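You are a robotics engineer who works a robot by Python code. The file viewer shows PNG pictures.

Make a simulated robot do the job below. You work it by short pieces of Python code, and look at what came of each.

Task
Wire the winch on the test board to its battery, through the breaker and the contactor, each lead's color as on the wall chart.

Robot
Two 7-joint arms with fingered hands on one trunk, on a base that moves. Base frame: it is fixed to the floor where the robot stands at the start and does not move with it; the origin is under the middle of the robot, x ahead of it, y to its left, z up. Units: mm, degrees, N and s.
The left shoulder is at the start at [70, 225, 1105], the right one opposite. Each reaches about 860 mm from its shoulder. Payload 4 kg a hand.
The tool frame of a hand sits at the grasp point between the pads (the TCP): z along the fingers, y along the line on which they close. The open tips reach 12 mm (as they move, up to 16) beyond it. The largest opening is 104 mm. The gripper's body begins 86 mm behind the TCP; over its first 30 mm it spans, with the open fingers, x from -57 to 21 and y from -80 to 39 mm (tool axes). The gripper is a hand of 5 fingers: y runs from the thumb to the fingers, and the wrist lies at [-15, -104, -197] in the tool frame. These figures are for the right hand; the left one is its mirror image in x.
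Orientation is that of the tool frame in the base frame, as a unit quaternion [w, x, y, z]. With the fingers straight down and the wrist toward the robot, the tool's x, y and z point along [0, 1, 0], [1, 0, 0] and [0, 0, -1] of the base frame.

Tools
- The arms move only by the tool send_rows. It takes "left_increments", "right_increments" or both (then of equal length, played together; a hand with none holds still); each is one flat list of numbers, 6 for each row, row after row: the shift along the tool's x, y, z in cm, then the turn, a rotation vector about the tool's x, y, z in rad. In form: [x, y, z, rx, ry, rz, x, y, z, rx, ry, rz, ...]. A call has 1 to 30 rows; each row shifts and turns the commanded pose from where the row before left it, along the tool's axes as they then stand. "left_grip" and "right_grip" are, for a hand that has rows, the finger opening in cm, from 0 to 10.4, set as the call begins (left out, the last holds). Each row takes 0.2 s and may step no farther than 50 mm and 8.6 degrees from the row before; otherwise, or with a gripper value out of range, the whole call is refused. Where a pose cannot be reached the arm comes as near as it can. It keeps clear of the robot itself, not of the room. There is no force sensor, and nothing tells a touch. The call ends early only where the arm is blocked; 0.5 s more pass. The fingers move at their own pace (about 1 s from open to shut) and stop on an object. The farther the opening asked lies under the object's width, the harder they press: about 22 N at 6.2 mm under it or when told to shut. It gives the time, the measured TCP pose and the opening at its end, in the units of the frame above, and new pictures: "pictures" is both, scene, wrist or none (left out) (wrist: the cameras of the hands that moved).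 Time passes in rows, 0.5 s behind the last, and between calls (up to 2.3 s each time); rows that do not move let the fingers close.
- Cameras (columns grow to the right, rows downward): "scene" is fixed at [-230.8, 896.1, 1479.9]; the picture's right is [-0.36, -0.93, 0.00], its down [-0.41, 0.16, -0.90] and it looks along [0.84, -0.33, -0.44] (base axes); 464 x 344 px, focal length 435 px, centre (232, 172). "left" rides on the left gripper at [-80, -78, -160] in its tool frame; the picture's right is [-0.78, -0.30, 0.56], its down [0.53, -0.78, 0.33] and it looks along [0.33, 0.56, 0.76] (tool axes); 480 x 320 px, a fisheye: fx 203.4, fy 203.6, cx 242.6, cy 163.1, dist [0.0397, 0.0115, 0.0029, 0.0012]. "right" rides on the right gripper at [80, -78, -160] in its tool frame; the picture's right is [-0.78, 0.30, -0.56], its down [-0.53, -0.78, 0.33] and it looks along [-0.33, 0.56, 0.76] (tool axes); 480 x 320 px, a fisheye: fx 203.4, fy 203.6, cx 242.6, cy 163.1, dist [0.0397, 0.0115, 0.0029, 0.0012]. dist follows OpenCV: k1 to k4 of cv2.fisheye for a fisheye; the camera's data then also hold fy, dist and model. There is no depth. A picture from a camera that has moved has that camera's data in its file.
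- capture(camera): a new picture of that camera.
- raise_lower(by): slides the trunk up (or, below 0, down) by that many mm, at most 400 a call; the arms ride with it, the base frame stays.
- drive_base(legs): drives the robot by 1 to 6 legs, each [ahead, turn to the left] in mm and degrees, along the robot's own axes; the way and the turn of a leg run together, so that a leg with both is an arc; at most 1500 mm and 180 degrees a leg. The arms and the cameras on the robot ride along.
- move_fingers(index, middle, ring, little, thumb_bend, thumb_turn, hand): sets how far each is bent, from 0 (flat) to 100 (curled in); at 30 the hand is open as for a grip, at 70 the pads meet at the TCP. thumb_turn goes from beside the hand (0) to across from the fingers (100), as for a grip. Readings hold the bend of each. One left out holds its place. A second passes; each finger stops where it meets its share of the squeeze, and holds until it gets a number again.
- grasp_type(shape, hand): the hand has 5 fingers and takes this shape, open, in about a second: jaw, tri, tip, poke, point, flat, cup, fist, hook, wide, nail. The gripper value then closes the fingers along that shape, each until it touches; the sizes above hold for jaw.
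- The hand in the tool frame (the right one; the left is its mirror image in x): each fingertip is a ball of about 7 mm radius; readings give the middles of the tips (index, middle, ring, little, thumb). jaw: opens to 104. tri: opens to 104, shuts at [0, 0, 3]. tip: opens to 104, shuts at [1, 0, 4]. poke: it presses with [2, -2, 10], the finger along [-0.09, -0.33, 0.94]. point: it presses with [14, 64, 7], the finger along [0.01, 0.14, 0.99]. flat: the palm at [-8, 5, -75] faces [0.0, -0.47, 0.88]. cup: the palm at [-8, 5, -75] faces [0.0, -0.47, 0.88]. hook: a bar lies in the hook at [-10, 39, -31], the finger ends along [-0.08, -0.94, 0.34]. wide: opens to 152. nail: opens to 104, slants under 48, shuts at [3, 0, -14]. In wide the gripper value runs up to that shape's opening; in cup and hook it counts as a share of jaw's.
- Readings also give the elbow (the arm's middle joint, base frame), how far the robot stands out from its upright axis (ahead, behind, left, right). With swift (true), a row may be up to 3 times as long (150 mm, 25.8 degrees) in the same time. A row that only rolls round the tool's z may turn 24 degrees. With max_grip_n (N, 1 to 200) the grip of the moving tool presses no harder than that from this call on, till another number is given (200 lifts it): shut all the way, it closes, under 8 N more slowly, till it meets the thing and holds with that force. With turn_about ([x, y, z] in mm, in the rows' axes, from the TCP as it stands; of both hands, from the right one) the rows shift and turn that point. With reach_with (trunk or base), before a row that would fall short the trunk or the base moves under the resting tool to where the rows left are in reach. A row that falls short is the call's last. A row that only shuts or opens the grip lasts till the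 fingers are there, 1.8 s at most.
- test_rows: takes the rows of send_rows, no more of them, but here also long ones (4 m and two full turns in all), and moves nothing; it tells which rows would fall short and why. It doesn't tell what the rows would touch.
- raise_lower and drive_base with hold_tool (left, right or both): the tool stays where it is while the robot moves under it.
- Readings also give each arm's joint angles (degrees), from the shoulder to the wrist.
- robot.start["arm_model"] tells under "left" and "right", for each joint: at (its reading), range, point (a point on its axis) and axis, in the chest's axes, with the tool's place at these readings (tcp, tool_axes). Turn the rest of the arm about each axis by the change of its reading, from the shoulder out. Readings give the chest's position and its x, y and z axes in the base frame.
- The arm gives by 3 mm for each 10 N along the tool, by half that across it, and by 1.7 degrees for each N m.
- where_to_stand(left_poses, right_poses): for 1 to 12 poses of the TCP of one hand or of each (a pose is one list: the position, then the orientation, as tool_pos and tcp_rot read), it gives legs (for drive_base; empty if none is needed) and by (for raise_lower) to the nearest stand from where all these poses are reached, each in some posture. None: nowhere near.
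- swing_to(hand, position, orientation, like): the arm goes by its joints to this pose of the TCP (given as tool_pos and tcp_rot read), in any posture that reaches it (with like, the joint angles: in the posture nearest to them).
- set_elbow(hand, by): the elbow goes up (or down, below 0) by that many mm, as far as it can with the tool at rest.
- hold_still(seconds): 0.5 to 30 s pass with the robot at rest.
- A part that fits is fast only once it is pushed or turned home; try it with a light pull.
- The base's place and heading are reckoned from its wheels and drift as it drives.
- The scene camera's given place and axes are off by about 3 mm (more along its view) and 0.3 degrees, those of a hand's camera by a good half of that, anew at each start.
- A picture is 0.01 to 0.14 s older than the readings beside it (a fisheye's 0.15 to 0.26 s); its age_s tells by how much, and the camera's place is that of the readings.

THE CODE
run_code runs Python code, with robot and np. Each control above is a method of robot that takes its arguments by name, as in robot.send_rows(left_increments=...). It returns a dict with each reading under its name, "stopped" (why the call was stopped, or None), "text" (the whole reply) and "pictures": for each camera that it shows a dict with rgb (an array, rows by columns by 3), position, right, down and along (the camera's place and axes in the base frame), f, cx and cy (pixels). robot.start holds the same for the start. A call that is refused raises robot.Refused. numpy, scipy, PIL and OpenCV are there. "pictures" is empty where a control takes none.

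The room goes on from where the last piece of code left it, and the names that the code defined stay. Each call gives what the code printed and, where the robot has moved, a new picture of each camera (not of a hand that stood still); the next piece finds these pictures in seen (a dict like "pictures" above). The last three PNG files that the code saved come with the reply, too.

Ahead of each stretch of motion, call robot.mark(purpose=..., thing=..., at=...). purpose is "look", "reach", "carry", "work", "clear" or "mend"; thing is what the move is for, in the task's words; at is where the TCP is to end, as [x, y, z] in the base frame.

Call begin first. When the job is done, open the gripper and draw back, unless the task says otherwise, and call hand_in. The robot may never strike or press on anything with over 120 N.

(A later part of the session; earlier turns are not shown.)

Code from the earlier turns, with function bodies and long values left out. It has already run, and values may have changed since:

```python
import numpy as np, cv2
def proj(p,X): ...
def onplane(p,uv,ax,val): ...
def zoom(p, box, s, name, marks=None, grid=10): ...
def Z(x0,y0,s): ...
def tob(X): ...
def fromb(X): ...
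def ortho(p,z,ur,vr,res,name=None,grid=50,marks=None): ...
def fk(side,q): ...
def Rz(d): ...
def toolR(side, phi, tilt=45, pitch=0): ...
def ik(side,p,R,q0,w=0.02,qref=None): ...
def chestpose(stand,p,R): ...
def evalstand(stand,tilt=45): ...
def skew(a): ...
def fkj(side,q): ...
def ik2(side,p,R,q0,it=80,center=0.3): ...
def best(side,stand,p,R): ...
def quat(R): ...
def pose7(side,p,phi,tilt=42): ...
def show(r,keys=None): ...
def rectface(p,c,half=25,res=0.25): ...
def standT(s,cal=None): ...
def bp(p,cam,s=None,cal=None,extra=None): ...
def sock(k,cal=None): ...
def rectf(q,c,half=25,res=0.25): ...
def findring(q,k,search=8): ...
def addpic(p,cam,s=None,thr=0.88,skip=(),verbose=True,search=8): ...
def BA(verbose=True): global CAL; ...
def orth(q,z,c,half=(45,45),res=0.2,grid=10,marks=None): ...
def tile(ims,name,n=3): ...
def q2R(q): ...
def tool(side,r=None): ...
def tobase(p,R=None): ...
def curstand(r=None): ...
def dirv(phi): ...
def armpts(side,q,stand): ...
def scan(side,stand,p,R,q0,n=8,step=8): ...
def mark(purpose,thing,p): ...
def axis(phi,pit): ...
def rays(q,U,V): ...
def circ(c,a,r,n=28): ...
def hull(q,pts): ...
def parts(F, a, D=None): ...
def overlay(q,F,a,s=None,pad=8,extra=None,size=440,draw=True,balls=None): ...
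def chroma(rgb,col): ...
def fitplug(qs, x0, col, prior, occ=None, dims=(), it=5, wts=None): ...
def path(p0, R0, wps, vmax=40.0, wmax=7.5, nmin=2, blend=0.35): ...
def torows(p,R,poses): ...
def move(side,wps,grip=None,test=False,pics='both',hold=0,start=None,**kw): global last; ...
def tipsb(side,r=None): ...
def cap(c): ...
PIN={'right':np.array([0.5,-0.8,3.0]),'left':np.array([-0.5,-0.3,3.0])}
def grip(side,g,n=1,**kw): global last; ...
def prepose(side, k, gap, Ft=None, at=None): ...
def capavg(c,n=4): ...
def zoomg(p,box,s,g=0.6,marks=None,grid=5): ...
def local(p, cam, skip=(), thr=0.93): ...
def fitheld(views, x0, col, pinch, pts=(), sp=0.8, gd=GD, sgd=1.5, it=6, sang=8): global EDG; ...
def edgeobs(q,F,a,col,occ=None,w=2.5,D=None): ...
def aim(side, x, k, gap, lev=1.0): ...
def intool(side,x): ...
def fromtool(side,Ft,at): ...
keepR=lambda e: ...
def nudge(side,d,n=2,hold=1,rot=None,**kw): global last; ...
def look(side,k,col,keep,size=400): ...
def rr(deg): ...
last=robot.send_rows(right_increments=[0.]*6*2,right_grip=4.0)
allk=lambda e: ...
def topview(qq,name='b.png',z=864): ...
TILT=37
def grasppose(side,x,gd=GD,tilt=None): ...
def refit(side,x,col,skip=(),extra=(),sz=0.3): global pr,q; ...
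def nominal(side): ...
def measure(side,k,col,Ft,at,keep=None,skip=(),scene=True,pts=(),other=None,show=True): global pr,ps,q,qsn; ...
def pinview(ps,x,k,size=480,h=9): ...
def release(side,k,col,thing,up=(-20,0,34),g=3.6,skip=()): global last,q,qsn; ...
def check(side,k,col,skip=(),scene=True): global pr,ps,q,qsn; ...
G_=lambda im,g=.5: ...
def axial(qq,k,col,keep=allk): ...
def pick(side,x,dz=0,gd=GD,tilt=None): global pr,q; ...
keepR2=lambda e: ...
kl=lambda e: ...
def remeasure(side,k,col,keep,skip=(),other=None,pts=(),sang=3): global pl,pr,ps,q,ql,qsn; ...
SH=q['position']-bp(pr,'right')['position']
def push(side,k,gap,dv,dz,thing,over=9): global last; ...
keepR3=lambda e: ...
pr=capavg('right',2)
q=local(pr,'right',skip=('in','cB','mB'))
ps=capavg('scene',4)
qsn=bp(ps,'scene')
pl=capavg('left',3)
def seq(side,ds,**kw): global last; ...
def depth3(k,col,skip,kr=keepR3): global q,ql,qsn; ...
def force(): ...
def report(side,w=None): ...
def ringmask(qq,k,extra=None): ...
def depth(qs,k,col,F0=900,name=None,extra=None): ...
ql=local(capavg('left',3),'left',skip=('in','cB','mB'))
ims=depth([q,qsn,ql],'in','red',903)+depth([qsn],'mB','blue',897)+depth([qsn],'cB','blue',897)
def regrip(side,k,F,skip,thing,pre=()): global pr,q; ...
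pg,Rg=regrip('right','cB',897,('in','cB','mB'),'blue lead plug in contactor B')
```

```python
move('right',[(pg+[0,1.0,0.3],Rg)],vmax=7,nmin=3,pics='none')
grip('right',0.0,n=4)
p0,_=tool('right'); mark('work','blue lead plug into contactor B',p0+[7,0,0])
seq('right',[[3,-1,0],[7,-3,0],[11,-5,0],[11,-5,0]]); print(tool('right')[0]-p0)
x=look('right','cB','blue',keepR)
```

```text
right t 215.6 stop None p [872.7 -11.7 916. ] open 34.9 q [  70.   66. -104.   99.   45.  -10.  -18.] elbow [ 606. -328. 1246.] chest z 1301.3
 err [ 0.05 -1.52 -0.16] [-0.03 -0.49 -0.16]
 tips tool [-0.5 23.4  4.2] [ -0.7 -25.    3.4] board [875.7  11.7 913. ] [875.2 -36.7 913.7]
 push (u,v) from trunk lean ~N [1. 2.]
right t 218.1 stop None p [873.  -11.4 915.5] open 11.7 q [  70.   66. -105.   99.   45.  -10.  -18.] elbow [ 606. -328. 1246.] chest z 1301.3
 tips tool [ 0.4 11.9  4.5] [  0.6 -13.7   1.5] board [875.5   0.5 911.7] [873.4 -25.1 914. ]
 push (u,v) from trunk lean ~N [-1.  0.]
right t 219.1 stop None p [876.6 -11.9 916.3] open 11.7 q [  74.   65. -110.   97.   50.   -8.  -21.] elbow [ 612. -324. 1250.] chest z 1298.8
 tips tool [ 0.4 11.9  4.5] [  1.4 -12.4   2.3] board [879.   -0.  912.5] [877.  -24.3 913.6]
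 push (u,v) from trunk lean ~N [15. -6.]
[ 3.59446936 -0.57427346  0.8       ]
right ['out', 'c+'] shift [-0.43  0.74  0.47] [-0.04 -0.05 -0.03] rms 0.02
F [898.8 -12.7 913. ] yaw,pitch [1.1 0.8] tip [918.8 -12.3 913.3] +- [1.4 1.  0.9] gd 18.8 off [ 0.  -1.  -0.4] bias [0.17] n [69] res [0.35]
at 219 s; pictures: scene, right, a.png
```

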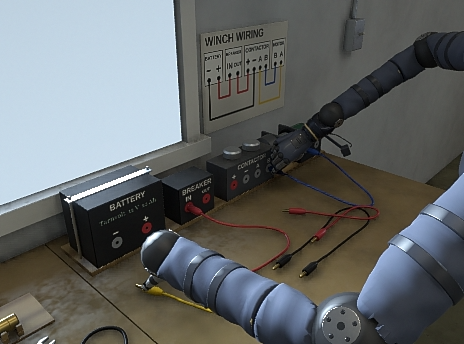

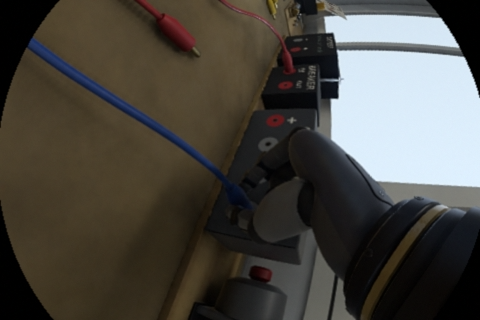

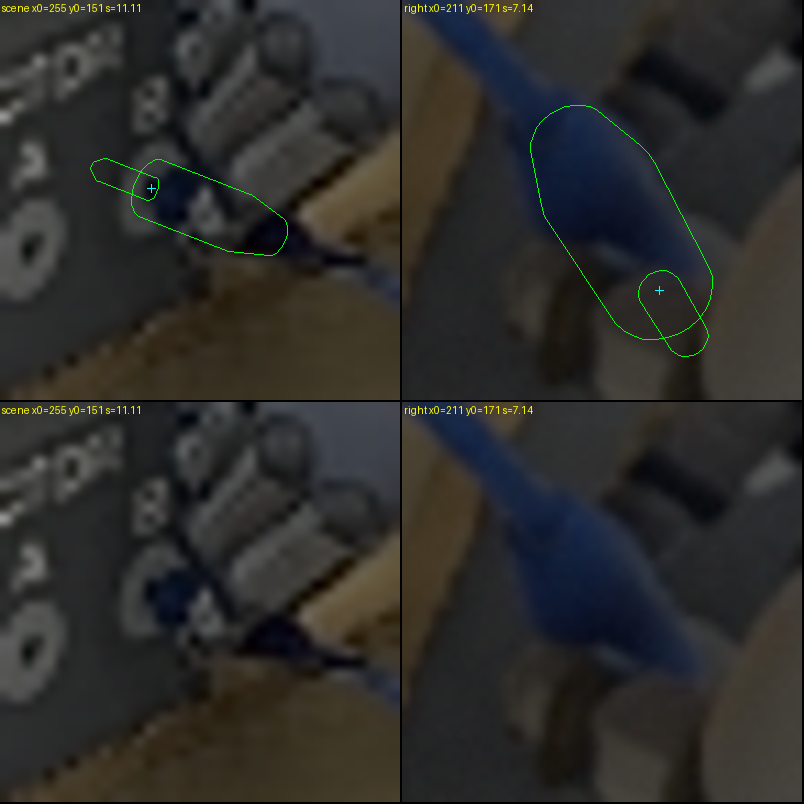

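```python
seq('right',[[1.5,0,-2.5],[3,2.5,-3],[4,3,-1],[5,1,0],[6,-1,-1.5],[6,0,-3.5],[6,1.5,-2],[6,1.5,-2]]); print(tool('right')[0]-p0)
x=look('right','cB','blue',keepR)
```

```text
right t 221.0 stop None p [882.2 -10.8 914.6] open 12.1 q [  77.   64. -113.   96.   52.   -6.  -22.] elbow [ 622. -315. 1256.] chest z 1298.8
 tips tool [ 0.4 11.9  4.5] [  0.8 -12.    2.2] board [884.5   1.2 910.8] [882.9 -22.7 912.3]
 push (u,v) from trunk lean ~N [19. -5.]
[ 9.1102212   0.60321609 -0.9       ]
right ['out', 'c+', 'c-'] shift [-0.72  0.25  0.3 ] [-0.1  -0.02  0.02] rms 0.01
F [903.4 -13.1 913.4] yaw,pitch [0.6 1.7] tip [923.4 -12.8 914. ] +- [1.4 1.1 1. ] gd 23.4 off [ 0.  -1.2 -0.5] bias [0.08] n [71] res [0.38]
at 221 s; pictures: scene, right, a.png
```

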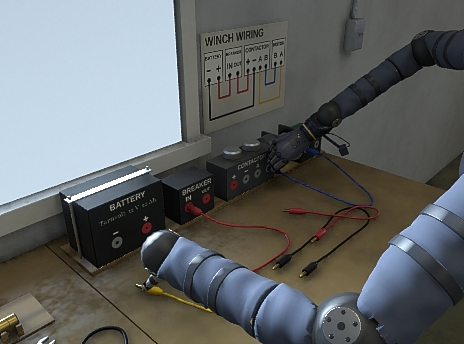

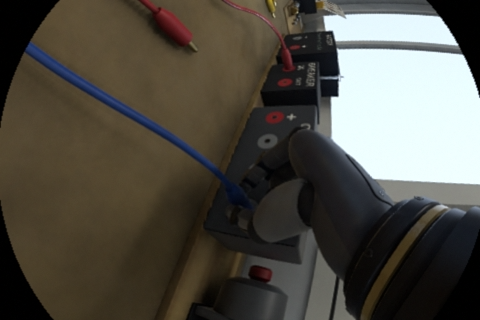

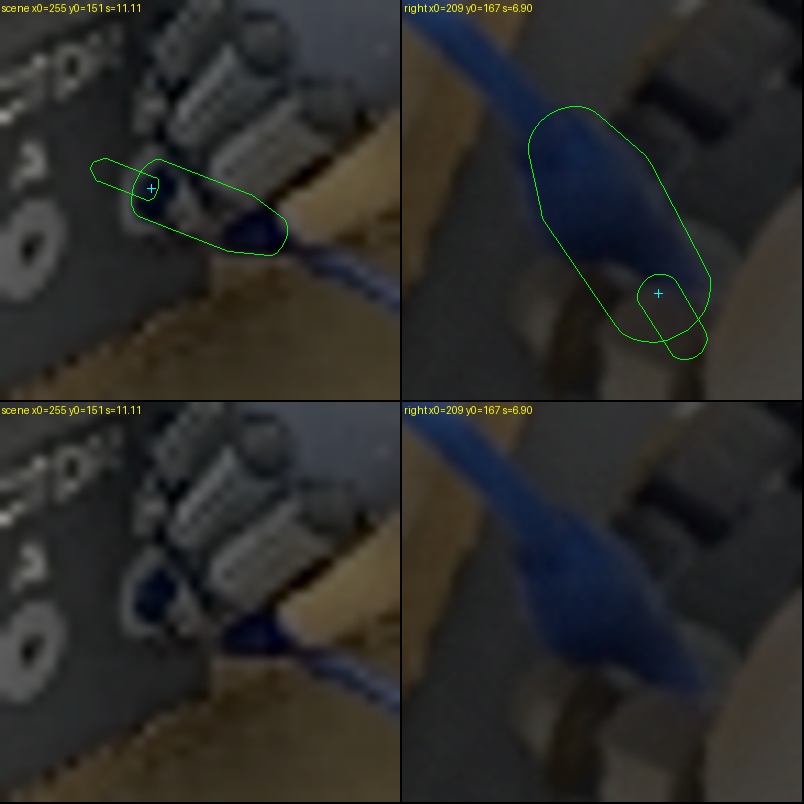

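```python
seq('right',[[-5,1.5,1],[-10,3,2],[-14,3.5,2],[-14,3.5,2]]); print(tool('right')[0]-p0)
x=look('right','cB','blue',keepR)
```

```text
right t 222.1 stop None p [878.4 -11.2 915.6] open 12.0 q [  72.   66. -106.   98.   47.  -10.  -19.] elbow [ 610. -327. 1248.] chest z 1300.5
 tips tool [ 0.4 11.9  4.5] [ -0.6 -12.9   2.2] board [880.8   0.7 911.8] [880.2 -24.1 914.2]
 push (u,v) from trunk lean ~N [-8.  0.]
[5.36461858 0.14445579 0.1       ]
right ['out', 'c+', 'c-'] shift [-0.88  0.65 -0.71] [-0.08  0.05  0.02] rms 0.02
F [903.7 -12.  913.2] yaw,pitch [1.1 0.4] tip [923.7 -11.6 913.3] +- [1.  0.9 0.8] gd 23.7 off [ 0.  -0.4 -0.2] bias [0.09] n [65] res [0.35]
at 222 s; pictures: scene, left, a.png
```

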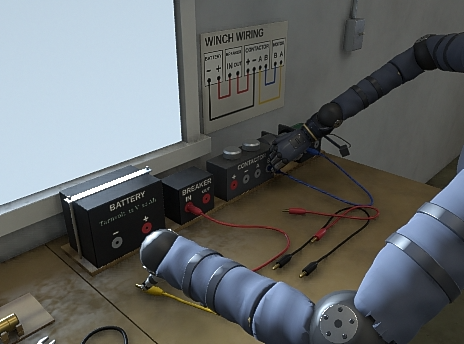

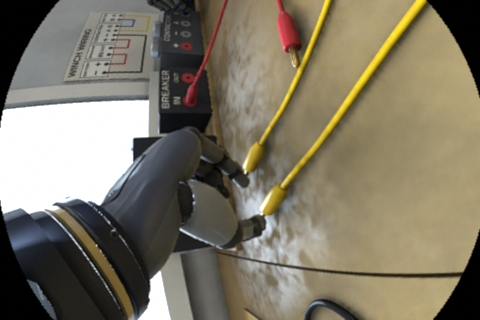

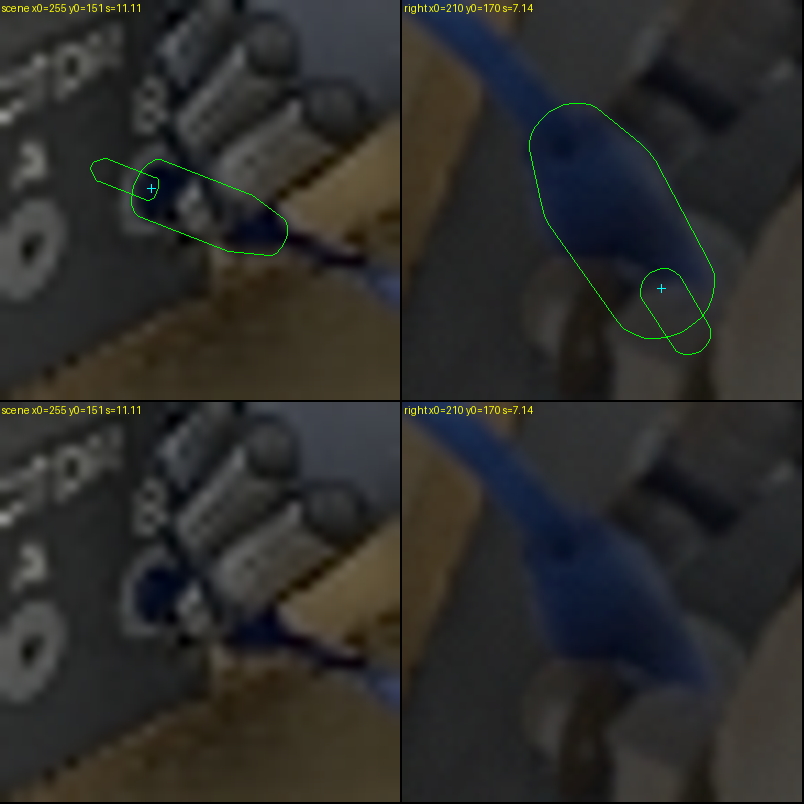

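```python
def move(side,wps,grip=None,test=False,pics='both',hold=0,lead=0,**kw):
    global last
    pk={k:kw.pop(k) for k in('vmax','wmax','nmin','blend') if k in kw}
    p,R=tool(side); poses=[(p,R)]*lead+path(p,R,wps,**pk); poses+=[poses[-1]]*hold
    rows=torows(p,R,poses); a={side+'_increments':rows}
    if test: 
        r=robot.test_rows(**a); print(len(poses),'rows;',r['text'].split('\n')[0]); return 'every row' in r['text']
    if grip is not None: a[side+'_grip']=grip
    last=robot.send_rows(pictures=pics,**a,**kw); report(side,wps[-1]); return last
def regrip(side,k,F,skip,thing,pre=()):
    global q,pr
    R=toolR(side,0,TILT); s=sock(k); G=np.array([F-23,s[1],s[2]]); pg=G-R@PIN[side]
    mark('mend',thing,pg)
    move(side,list(pre)+[(pg+[-8,0,42],R),(pg+[0,0,14],R)],grip=3.4,vmax=35,hold=1,lead=2,pics='none',blend=0.5)
    pr=capavg(side,2); q=local(pr,side,skip=skip); sh=q['position']-bp(pr,side)['position']
    tile([overlay(q,np.array([F,s[1],s[2]-.5]),axis(0,0),size=500,pad=25,balls=tipsb(side)+sh)],'a.png',1)
    return pg-sh,R
p,R=tool('right')
pg,Rg=regrip('right','mB',898,('in','cB','mB'),'blue lead plug in motor B',pre=[(p+[-10,0,42],R)]); print(pg)
```

```text
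right t 226.3 stop None p [ 869.3 -207.5  931.6] open 32.8 q [  68.   85. -104.   88.  162.  -22. -141.] elbow [ 523. -393. 1279.] chest z 1299.1
 err [-4.26 -1.07  1.67] [ 0.26 -0.19 -0.09]
 tips tool [-0.2 24.3  3.9] [  0.2 -25.7   2.2] board [ 871.9 -183.2  928.7] [ 870.5 -233.2  929.6]
 push (u,v) from trunk lean ~N [3. 3.]
right ['c-', 'mA'] shift [-0.2   0.65 -1.34] [-0.01  0.06 -0.04] rms 0.01
[ 873.78890825 -207.0880532   917.26689518]
at 226 s; pictures: scene, right, a.png
```

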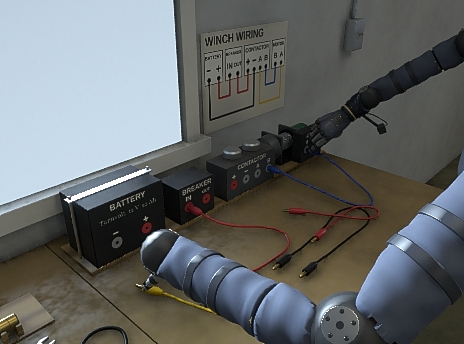

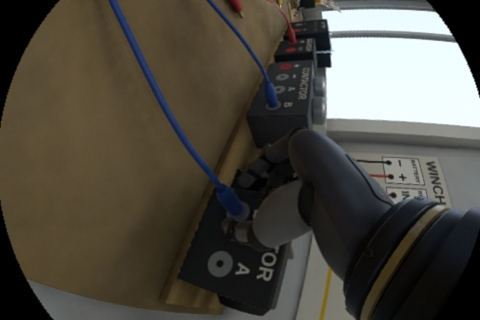

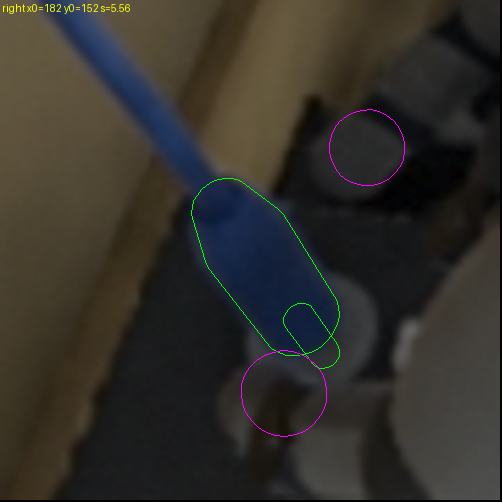

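```python
move('right',[(pg+[0,1.3,0.0],Rg)],vmax=7,nmin=3,pics='none')
grip('right',0.0,n=4)
p0,_=tool('right'); mark('work','blue lead plug into motor B',p0+[6,0,0])
W=np.array([[3,-1,0],[7,-3,0],[11,-5,0],[12.5,-5,-2.5],[14,-2.5,-3],[15,-2,-1],[16,-4,0],[16,-6,-1.5],[16,-5,-3.5],[16,-3.5,-2],[16,-3.5,-2]])
seq('right',W); print(tool('right')[0]-p0)
x=look('right','mB','blue',keepR)
```

```text
right t 227.5 stop None p [ 874.2 -204.6  915.3] open 32.8 q [  67.   83. -104.   86.  164.  -22. -143.] elbow [ 536. -389. 1271.] chest z 1299.1
 err [ 0.44  1.19 -1.97] [-0.26  0.15 -0.14]
 tips tool [-0.2 24.3  3.9] [  0.2 -25.7   2.2] board [ 876.8 -180.3  912.2] [ 875.3 -230.3  913.5]
 push (u,v) from trunk lean ~N [1. 1.]
right t 229.4 stop None p [ 874.5 -205.2  915. ] open 8.5 q [  66.   83. -104.   86.  164.  -22. -144.] elbow [ 535. -389. 1274.] chest z 1299.1
 tips tool [ 1.2 10.7  4. ] [  0.1 -14.1   2.2] board [ 876.  -194.5  911. ] [ 875.7 -219.3  913.2]
 push (u,v) from trunk lean ~N [-0.  1.]
right t 231.8 stop None p [ 881.8 -205.3  913.9] open 9.8 q [  50.   81.  -85.   83.  157.  -25. -138.] elbow [ 534. -388. 1258.] chest z 1301.3
 tips tool [ 1.2 10.7  4. ] [  2.1 -12.4   3.2] board [ 883.2 -194.6  910. ] [ 882.1 -217.7  910.1]
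 push (u,v) from trunk lean ~N [20. -2.]
[ 7.34007198 -0.11551317 -1.1       ]
right ['c-', 'mA'] shift [-0.63  1.09 -1.25] [-0.06 -0.   -0.1 ] rms 0.02
F [ 903.7 -207.9  914.3] yaw,pitch [-0.4  3.5] tip [ 923.6 -208.   915.5] +- [1.1 1.4 1.4] gd 23.7 off [ 0.  -0.7 -0.4] bias [0.06] n [68] res [0.46]
at 232 s; pictures: scene, right, a.png
```

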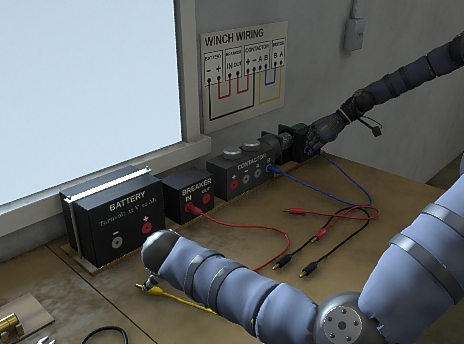

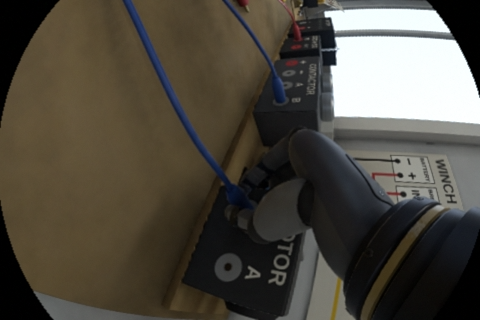

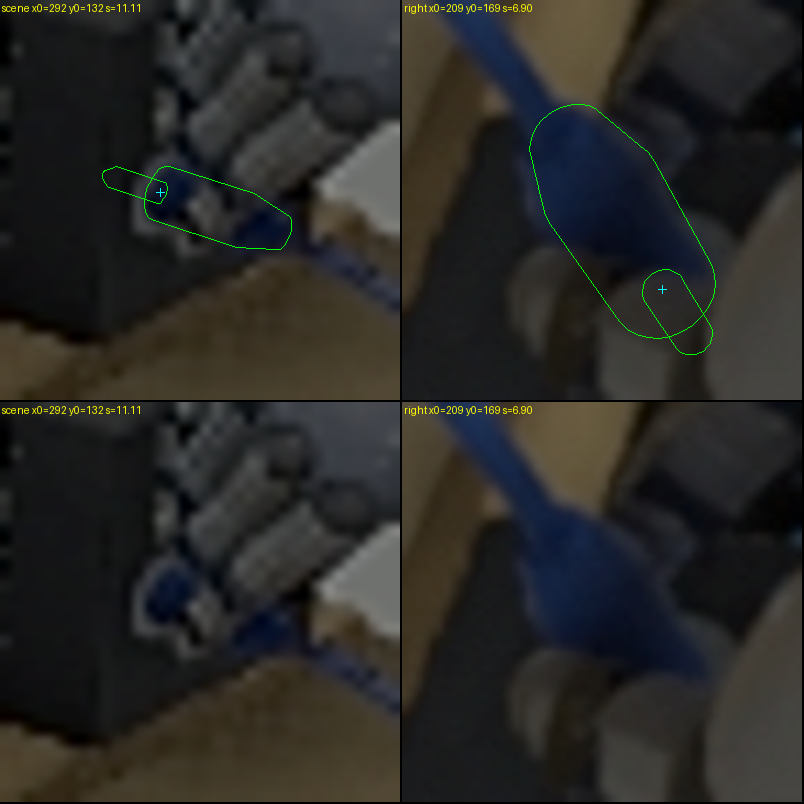

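```python
seq('right',[[-5,1.5,1],[-10,3,2],[-14.5,3.5,2.5],[-14.5,3.5,2.5]]); print(tool('right')[0]-p0)
x=look('right','mB','blue',keepR)
qsn=bp(capavg('scene',4),'scene')
a2=fitplug([qsn],[757,75,867.2,33,0],'red',[10,10,.3,12,.5],it=9)
a1=fitplug([qsn],[633,130,867.2,92,0],'red',[10,10,.3,12,.5],it=9)
tile([overlay(qsn,y[:3],axis(*y[3:]),size=400) for y in(a2,a1)],'b.png',2)
```

```text
right t 232.8 stop None p [ 880.2 -205.3  916.4] open 9.2 q [  47.   83.  -81.   86.  155.  -23. -137.] elbow [ 530. -390. 1262.] chest z 1298.2
 tips tool [ 1.2 10.7  4. ] [ -0.3 -13.4   3.5] board [ 881.7 -194.6  912.5] [ 882.5 -218.7  913.8]
 push (u,v) from trunk lean ~N [-5.  2.]
[ 5.68477745 -0.11534855  1.4       ]
right ['c-', 'mA'] shift [-0.46  0.78 -0.99] [-0.05  0.04 -0.01] rms 0.01
F [ 903.8 -206.4  913.5] yaw,pitch [0.9 0.2] tip [ 923.8 -206.1  913.6] +- [1.1 1.3 1.2] gd 23.9 off [-0.   0.2  0.2] bias [-0.02] n [61] res [0.48]
fit [754.95  78.49 867.19  37.56  -0.01  -0.12] n [48] rms [0.05]
fit [629.87 134.59 867.19  94.94   0.02  -0.04] n [36] rms [0.09]
at 233 s; pictures: scene, a.png, b.png
```

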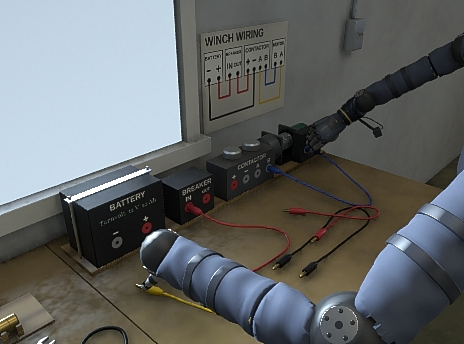

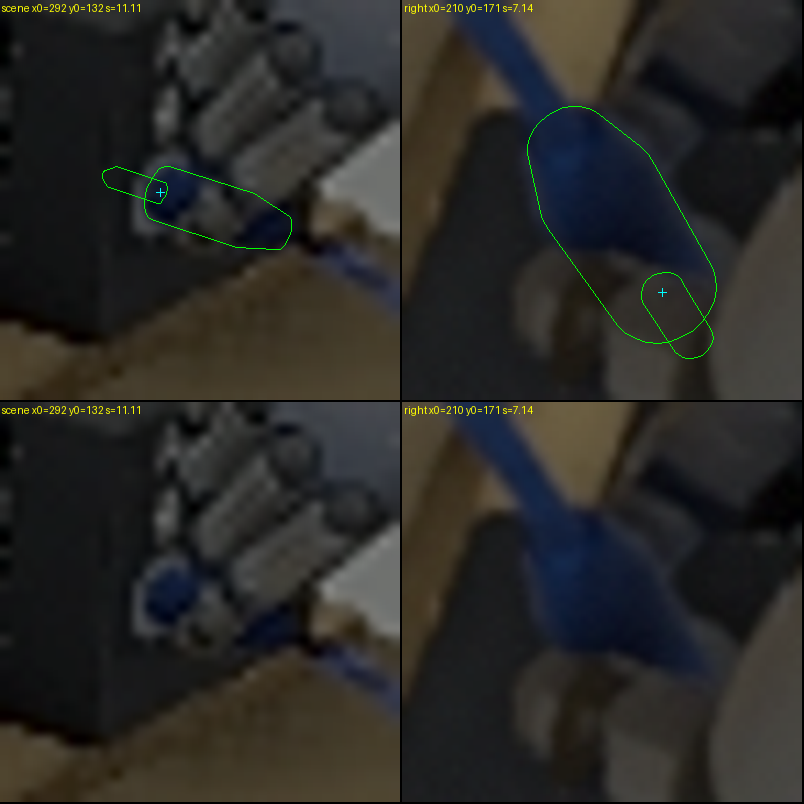

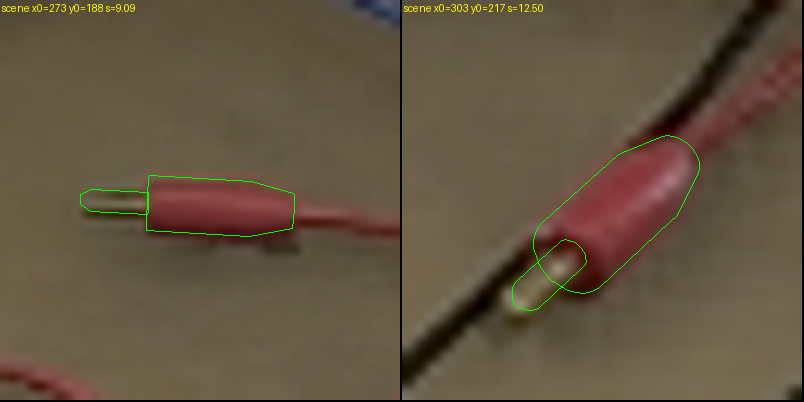

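```python
p,R=tool('right'); pg,Rg=grasppose('right',a2)
w=[(p+[-12,0,46],R),(np.array([770,-20,965.]),toolR('right',25,TILT)),(pg+[0,0,60],Rg),(pg+[0,0,26],Rg)]
if move('right',w,test=True,vmax=35,blend=0.5,lead=2):
    mark('reach','red lead plug',pg)
    move('right',w,grip=3.4,vmax=35,blend=0.5,lead=2,hold=1,pics='none')
    a2n=refit('right',a2,'red')
    qsn=bp(capavg('scene',4),'scene'); tile(depth([qsn],'mB','blue',903)+depth([qsn],'cB','blue',903)+depth([qsn],'in','red',903),'b.png',3)
```

```text
15 rows; every row is in reach
right t 237.1 stop None p [731.6  64.8 896.8] open 35.8 q [  49.   65.  -84.  108.  107.  -25. -107.] elbow [ 584. -333. 1197.] chest z 1299.3
 err [-5.22 -0.49 -0.9 ] [-0.32  0.3   0.25]
 tips tool [ 0.  23.9  3.8] [ -0.5 -24.8   3.4] board [718.7  85.1 893.7] [748.7  46.7 894.4]
 push (u,v) from trunk lean ~N [0. 0.]
fit [753.18  76.56 867.16  34.46  -3.69  -0.1 ] n [105] rms [0.12]
F [ 906.8 -207.2  914.3] yaw,pitch [ 0. -0.] tip [ 926.8 -207.2  914.3] +- [2.6 0.6 0.6] gd 26.8 off [ 0.  -0.2  1.6] bias [-0.04] n [19] res [0.26]
F [903.  -12.4 914.1] yaw,pitch [ 0.  -0.1] tip [923.  -12.3 914.1] +- [2.1 0.7 0.6] gd 23.0 off [ 0.  -0.3  1.4] bias [-0.02] n [24] res [0.17]
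F [903.9 302.6 913.3] yaw,pitch [ 0.1 -0.1] tip [923.9 302.6 913.3] +- [1.8 0.8 0.7] gd 23.9 off [ 0.  -0.5  0.6] bias [0.02] n [26] res [0.15]
at 237 s; pictures: scene, right, a.png, b.png
```

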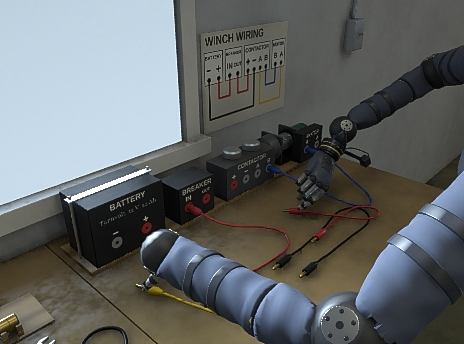

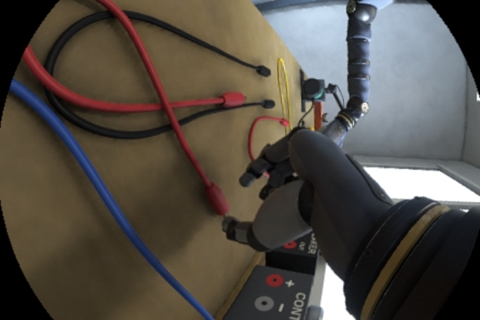

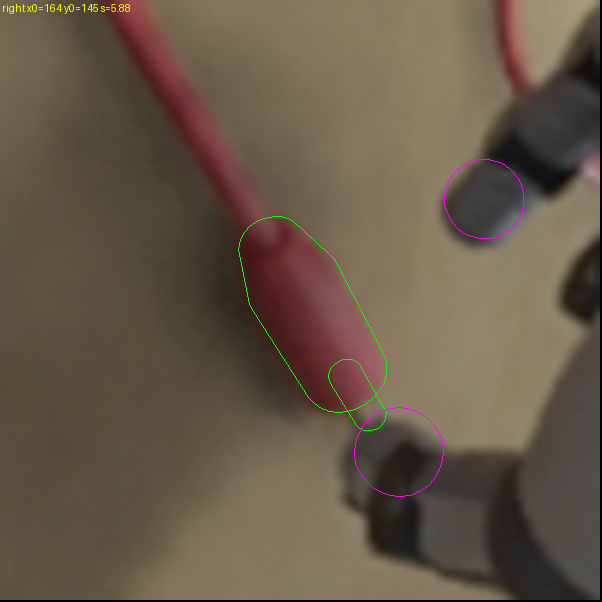

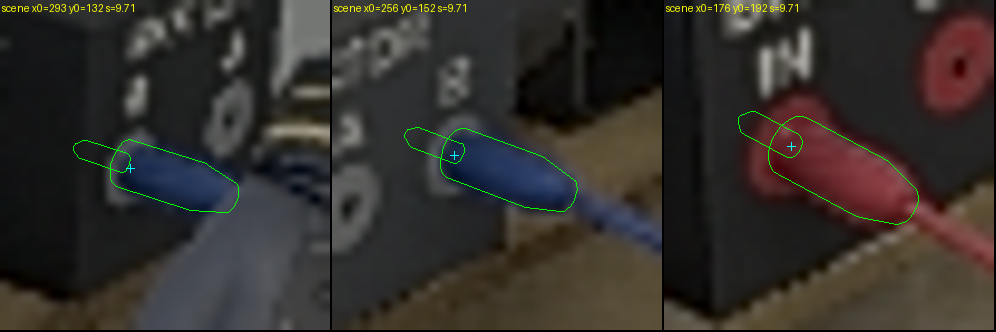

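```python
xm=np.r_[(a2[:3]+a2n[:3])/2,36,0]
pick('right',xm)
Ft,at=nominal('right'); pp,Rp=prepose('right','out',10,Ft,at); p,R=tool('right')
w=[(p+[5,8,45],R),(np.array([800,205,935.]),toolR('right',12,TILT)),(pp+[-12,-2,2],Rp),(pp,Rp)]
if move('right',w,test=True,vmax=25,blend=0.5):
    mark('carry','red lead plug',pp)
    move('right',w,vmax=25,blend=0.5,hold=2,pics='none')
```

```text
right t 238.1 stop None p [735.5  65.  872.4] open 35.8 q [  45.   63.  -83.  104.  108.  -22. -110.] elbow [ 583. -328. 1182.] chest z 1299.3
 err [-0.06  0.13  0.7 ] [ 0.09 -0.1   0.12]
 tips tool [ 0.  23.9  3.8] [ -0.5 -24.8   3.4] board [723.3  85.6 869.4] [752.1  46.4 870. ]
 push (u,v) from trunk lean ~N [1. 1.]
right t 240.2 stop None p [735.5  65.  872.5] open 12.7 q [  45.   63.  -83.  104.  108.  -22. -110.] elbow [ 583. -328. 1182.] chest z 1299.3
 tips tool [0.5 9.9 4.1] [  0.  -15.3   2. ] board [731.4  74.2 868.9] [745.5  53.3 870.9]
 push (u,v) from trunk lean ~N [0. 0.]
12 rows; every row is in reach
right t 243.3 stop None p [850.5 245.6 917.7] open 12.1 q [ 50.  28. -70.  87.  29. -43. -14.] elbow [ 643. -147. 1111.] chest z 1299.8
 err [0.24 0.58 0.04] [ 0.28 -0.1  -0.04]
 tips tool [0.5 9.9 4.1] [  0.1 -15.4   3.8] board [852.8 255.4 914.1] [852.1 230.1 914.5]
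 push (u,v) from trunk lean ~N [1. 0.]
at 243 s; pictures: scene, right, a.png
```

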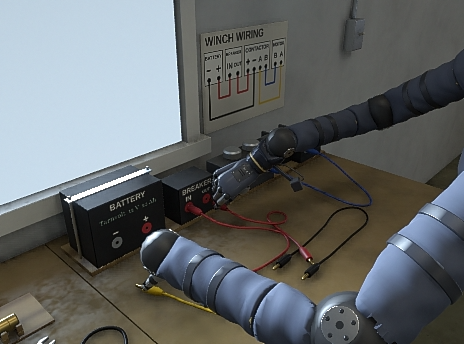

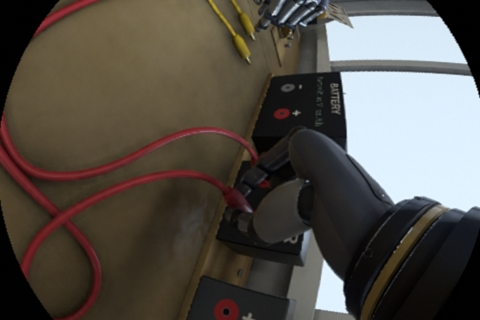

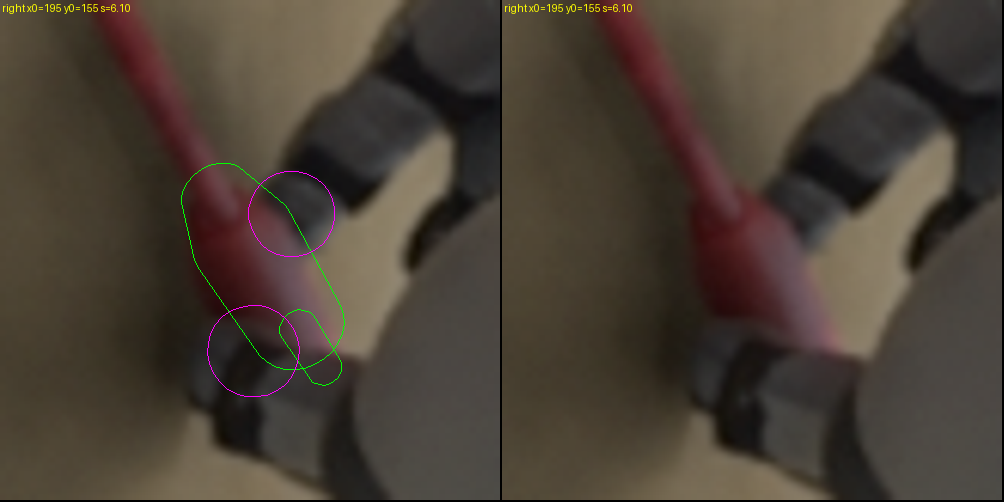

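```python
DONE=['cB','mB','in']
def survey(side,k,col,keep,other=None,pts=(),sang=8,sp=1.2,sgd=2,fresh=True,scene=True):
    global q,qsn,ql,ps,pr,pl,SH
    if fresh:
        pr=capavg(side,3); q=local(pr,side,skip=tuple(DONE)+(k,)); SH=q['position']-bp(pr,side)['position']
        ps=capavg('scene',4); qsn=bp(ps,'scene')
        if other: pl=capavg(other,4); ql=local(pl,other,skip=tuple(DONE))
    qs=[q]+([qsn] if scene else [])+([ql] if other else [])
    xp=fromtool(side,Ft,at); xp[:3]+=SH; print('predicted tip',(xp[:3]+20*axis(*xp[3:])-sock(k)).round(1))
    pts=[({'s':qsn,'o':ql,'h':q}[c],a_,b_,c_) for c,a_,b_,c_ in pts]
    x=fitheld([(q,keep,1)],xp,col,xp[:3]-22.5*axis(*xp[3:]),sp=sp,gd=22.5,sgd=sgd,sang=sang,it=8,pts=pts)
    print('fitted tip',(x[:3]+20*axis(*x[3:])-sock(k)).round(1))
    line=[sock(k)-[d,0,0] for d in(0,10,20)]
    tile([overlay(kk,x[:3],axis(*x[3:]),size=440,pad=7,draw=d,extra=line) for d in (True,False) for kk in qs],'a.png',len(qs))
    ims=[]
    for kk in qs[1:]:
        c=proj(kk,x[:3]+10*axis(*x[3:])); h=9 if kk['cam']=='scene' else 14
        ims.append(zoomg(kk,(c[0]-h,c[1]-h,c[0]+h,c[1]+h),560//(2*h),g=0.5,grid=2,marks=proj(kk,[x[:3]+d*axis(*x[3:]) for d in(0,10,20)])))
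    if ims: tile(ims,'b.png',len(ims))
    return x
def hold_in(side,x):
    global Ft,at
    y=x.copy(); y[:3]-=SH; Ft,at=intool(side,y)
x=survey('right','out','red',keepR2,other='left')
```

```text
right ['bat-', 'bat+'] shift [-0.44  0.24 -0.52] [-0.03  0.03 -0.01] rms 0.03
left ['c-', 'cA'] shift [ 0.5   0.45 -0.14] [ 0.08 -0.01  0.02] rms 0.03
predicted tip [-10.2   0.8  -0.4]
F [873.  244.8 912.9] yaw,pitch [6.1 3.7] tip [892.9 246.9 914.3] +- [1.7 1.4 1.7] gd 21.7 off [ 0.2 -1.5 -1.2] bias [0.02] n [56] res [0.2]
fitted tip [-11.1   3.7   1. ]
at 246 s; pictures: a.png, b.png
```

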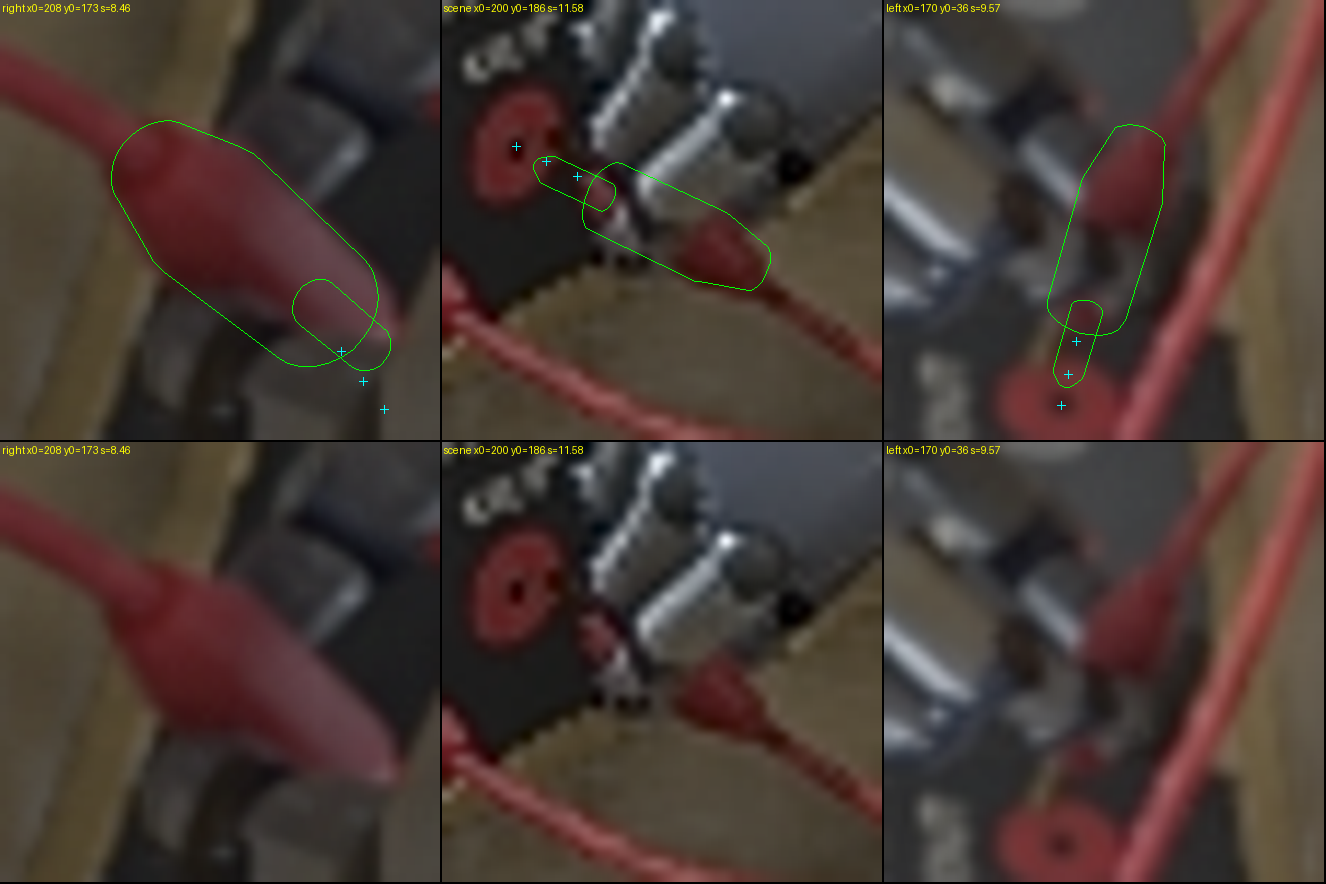

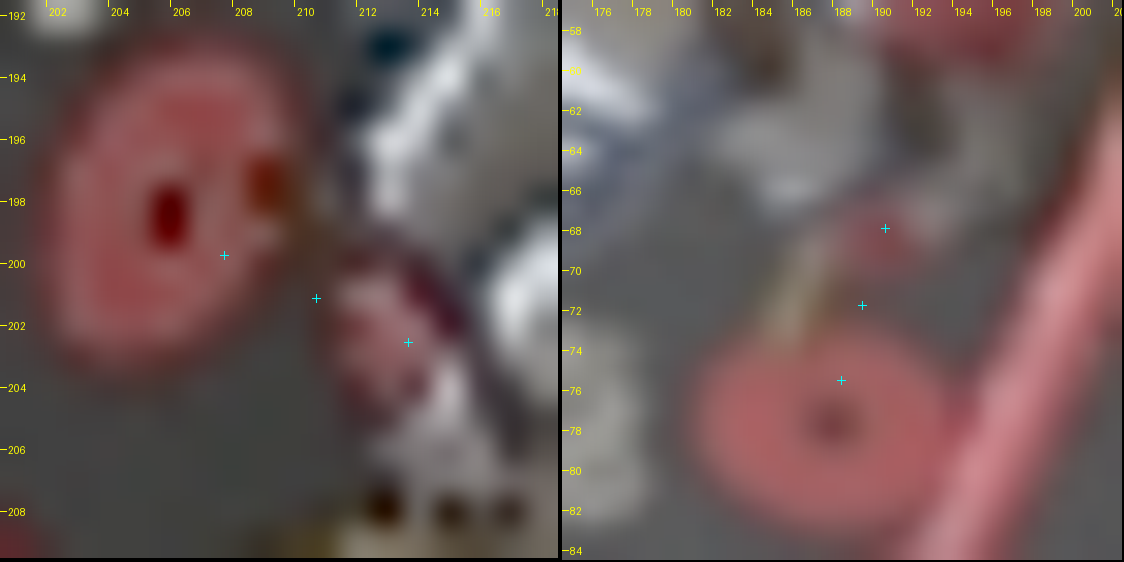

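```python
keepR4=lambda e:(e[:,1]<203+np.clip((e[:,0]-240)*0.7,0,8))&~((e[:,0]>229)&(e[:,0]<246)&(e[:,1]>202))
x=survey('right','out','red',keepR4,other='left',fresh=False,sang=15,sp=2,pts=[('s',20,(208.5,197.0),0.35),('o',20,(185.3,74.0),0.5)])
```

```text
predicted tip [-10.2   0.8  -0.4]
F [873.9 242.1 916.4] yaw,pitch [1.3 9.6] tip [893.6 242.5 919.7] +- [0.8 0.5 0.6] gd 22.8 off [ 0.1 -2.4 -0.2] bias [0.13] n [70] res [0.44, 0.65, 0.54]
fitted tip [-10.4  -0.6   6.5]
at 246 s; pictures: a.png, b.png
```

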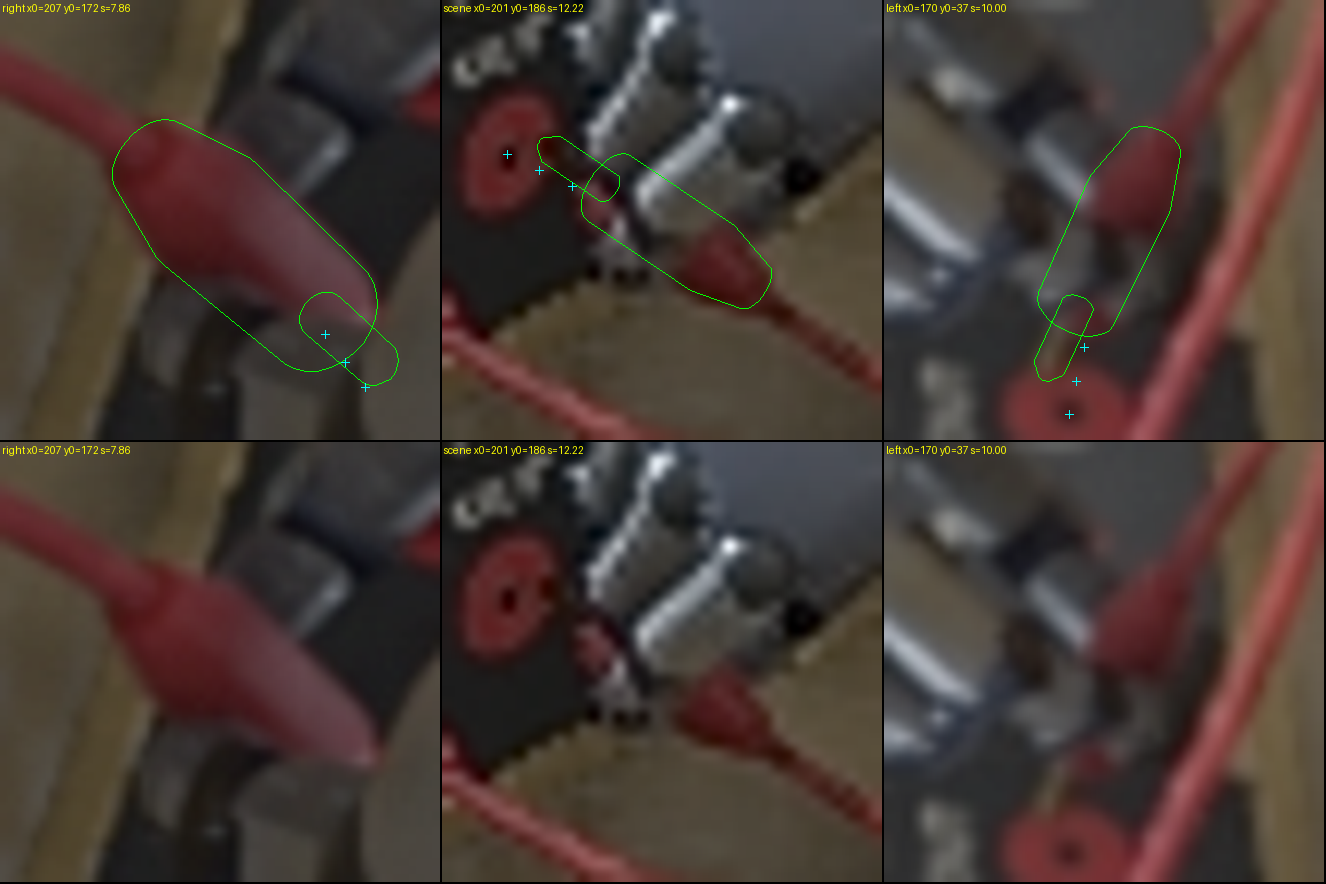

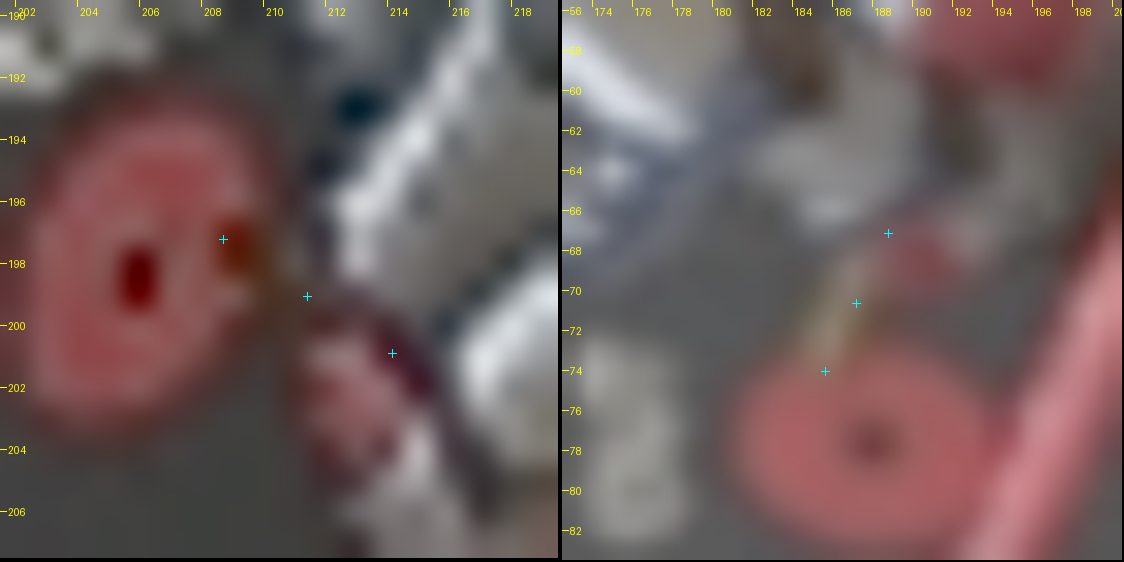

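```python
hold_in('right',x)
w=[aim('right',x,'out',3.5,lev=0.9)]; mark('carry','red lead plug',w[0][0])
move('right',w,vmax=6,wmax=3,pics='none',hold=2)
```

```text
right t 247.8 stop None p [857.6 246.6 918. ] open 12.5 q [ 54.  26. -71.  81.  45. -44. -20.] elbow [ 658. -138. 1129.] chest z 1299.7
 err [-0.06 -0.49  0.26] [-0.09  0.13  0.04]
 tips tool [0.5 9.9 4.1] [  1.4 -15.7   1.9] board [859.5 256.4 914.1] [856.3 230.9 915.7]
 push (u,v) from trunk lean ~N [-0. -0.]
at 248 s; pictures: scene, right
```

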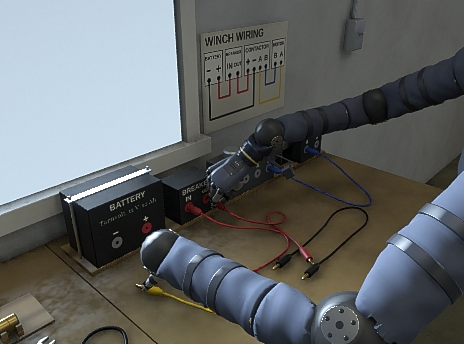

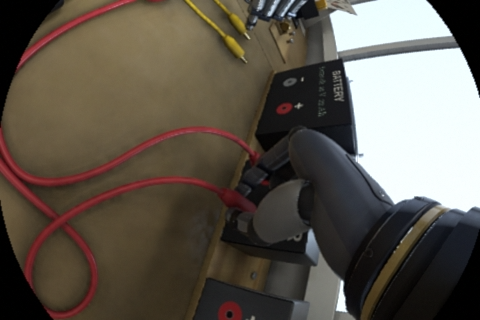

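```python
x=survey('right','out','red',keepR4,other='left',sang=2.5,sp=.7,sgd=.7)
```

```text
right ['bat-', 'bat+'] shift [-0.95  0.97 -0.16] [-0.08  0.02  0.01] rms 0.04
left ['c-', 'cA'] shift [ 0.49  0.43 -0.15] [ 0.08 -0.02  0.01] rms 0.03
predicted tip [-4.   0.3  0.4]
F [879.4 244.7 916.5] yaw,pitch [5.5 9.9] tip [899.1 246.6 919.9] +- [0.6 0.4 0.7] gd 22.2 off [ 0.1 -0.7 -0.4] bias [0.02] n [74] res [0.2]
fitted tip [-4.9  3.4  6.7]
at 251 s; pictures: a.png, b.png
```

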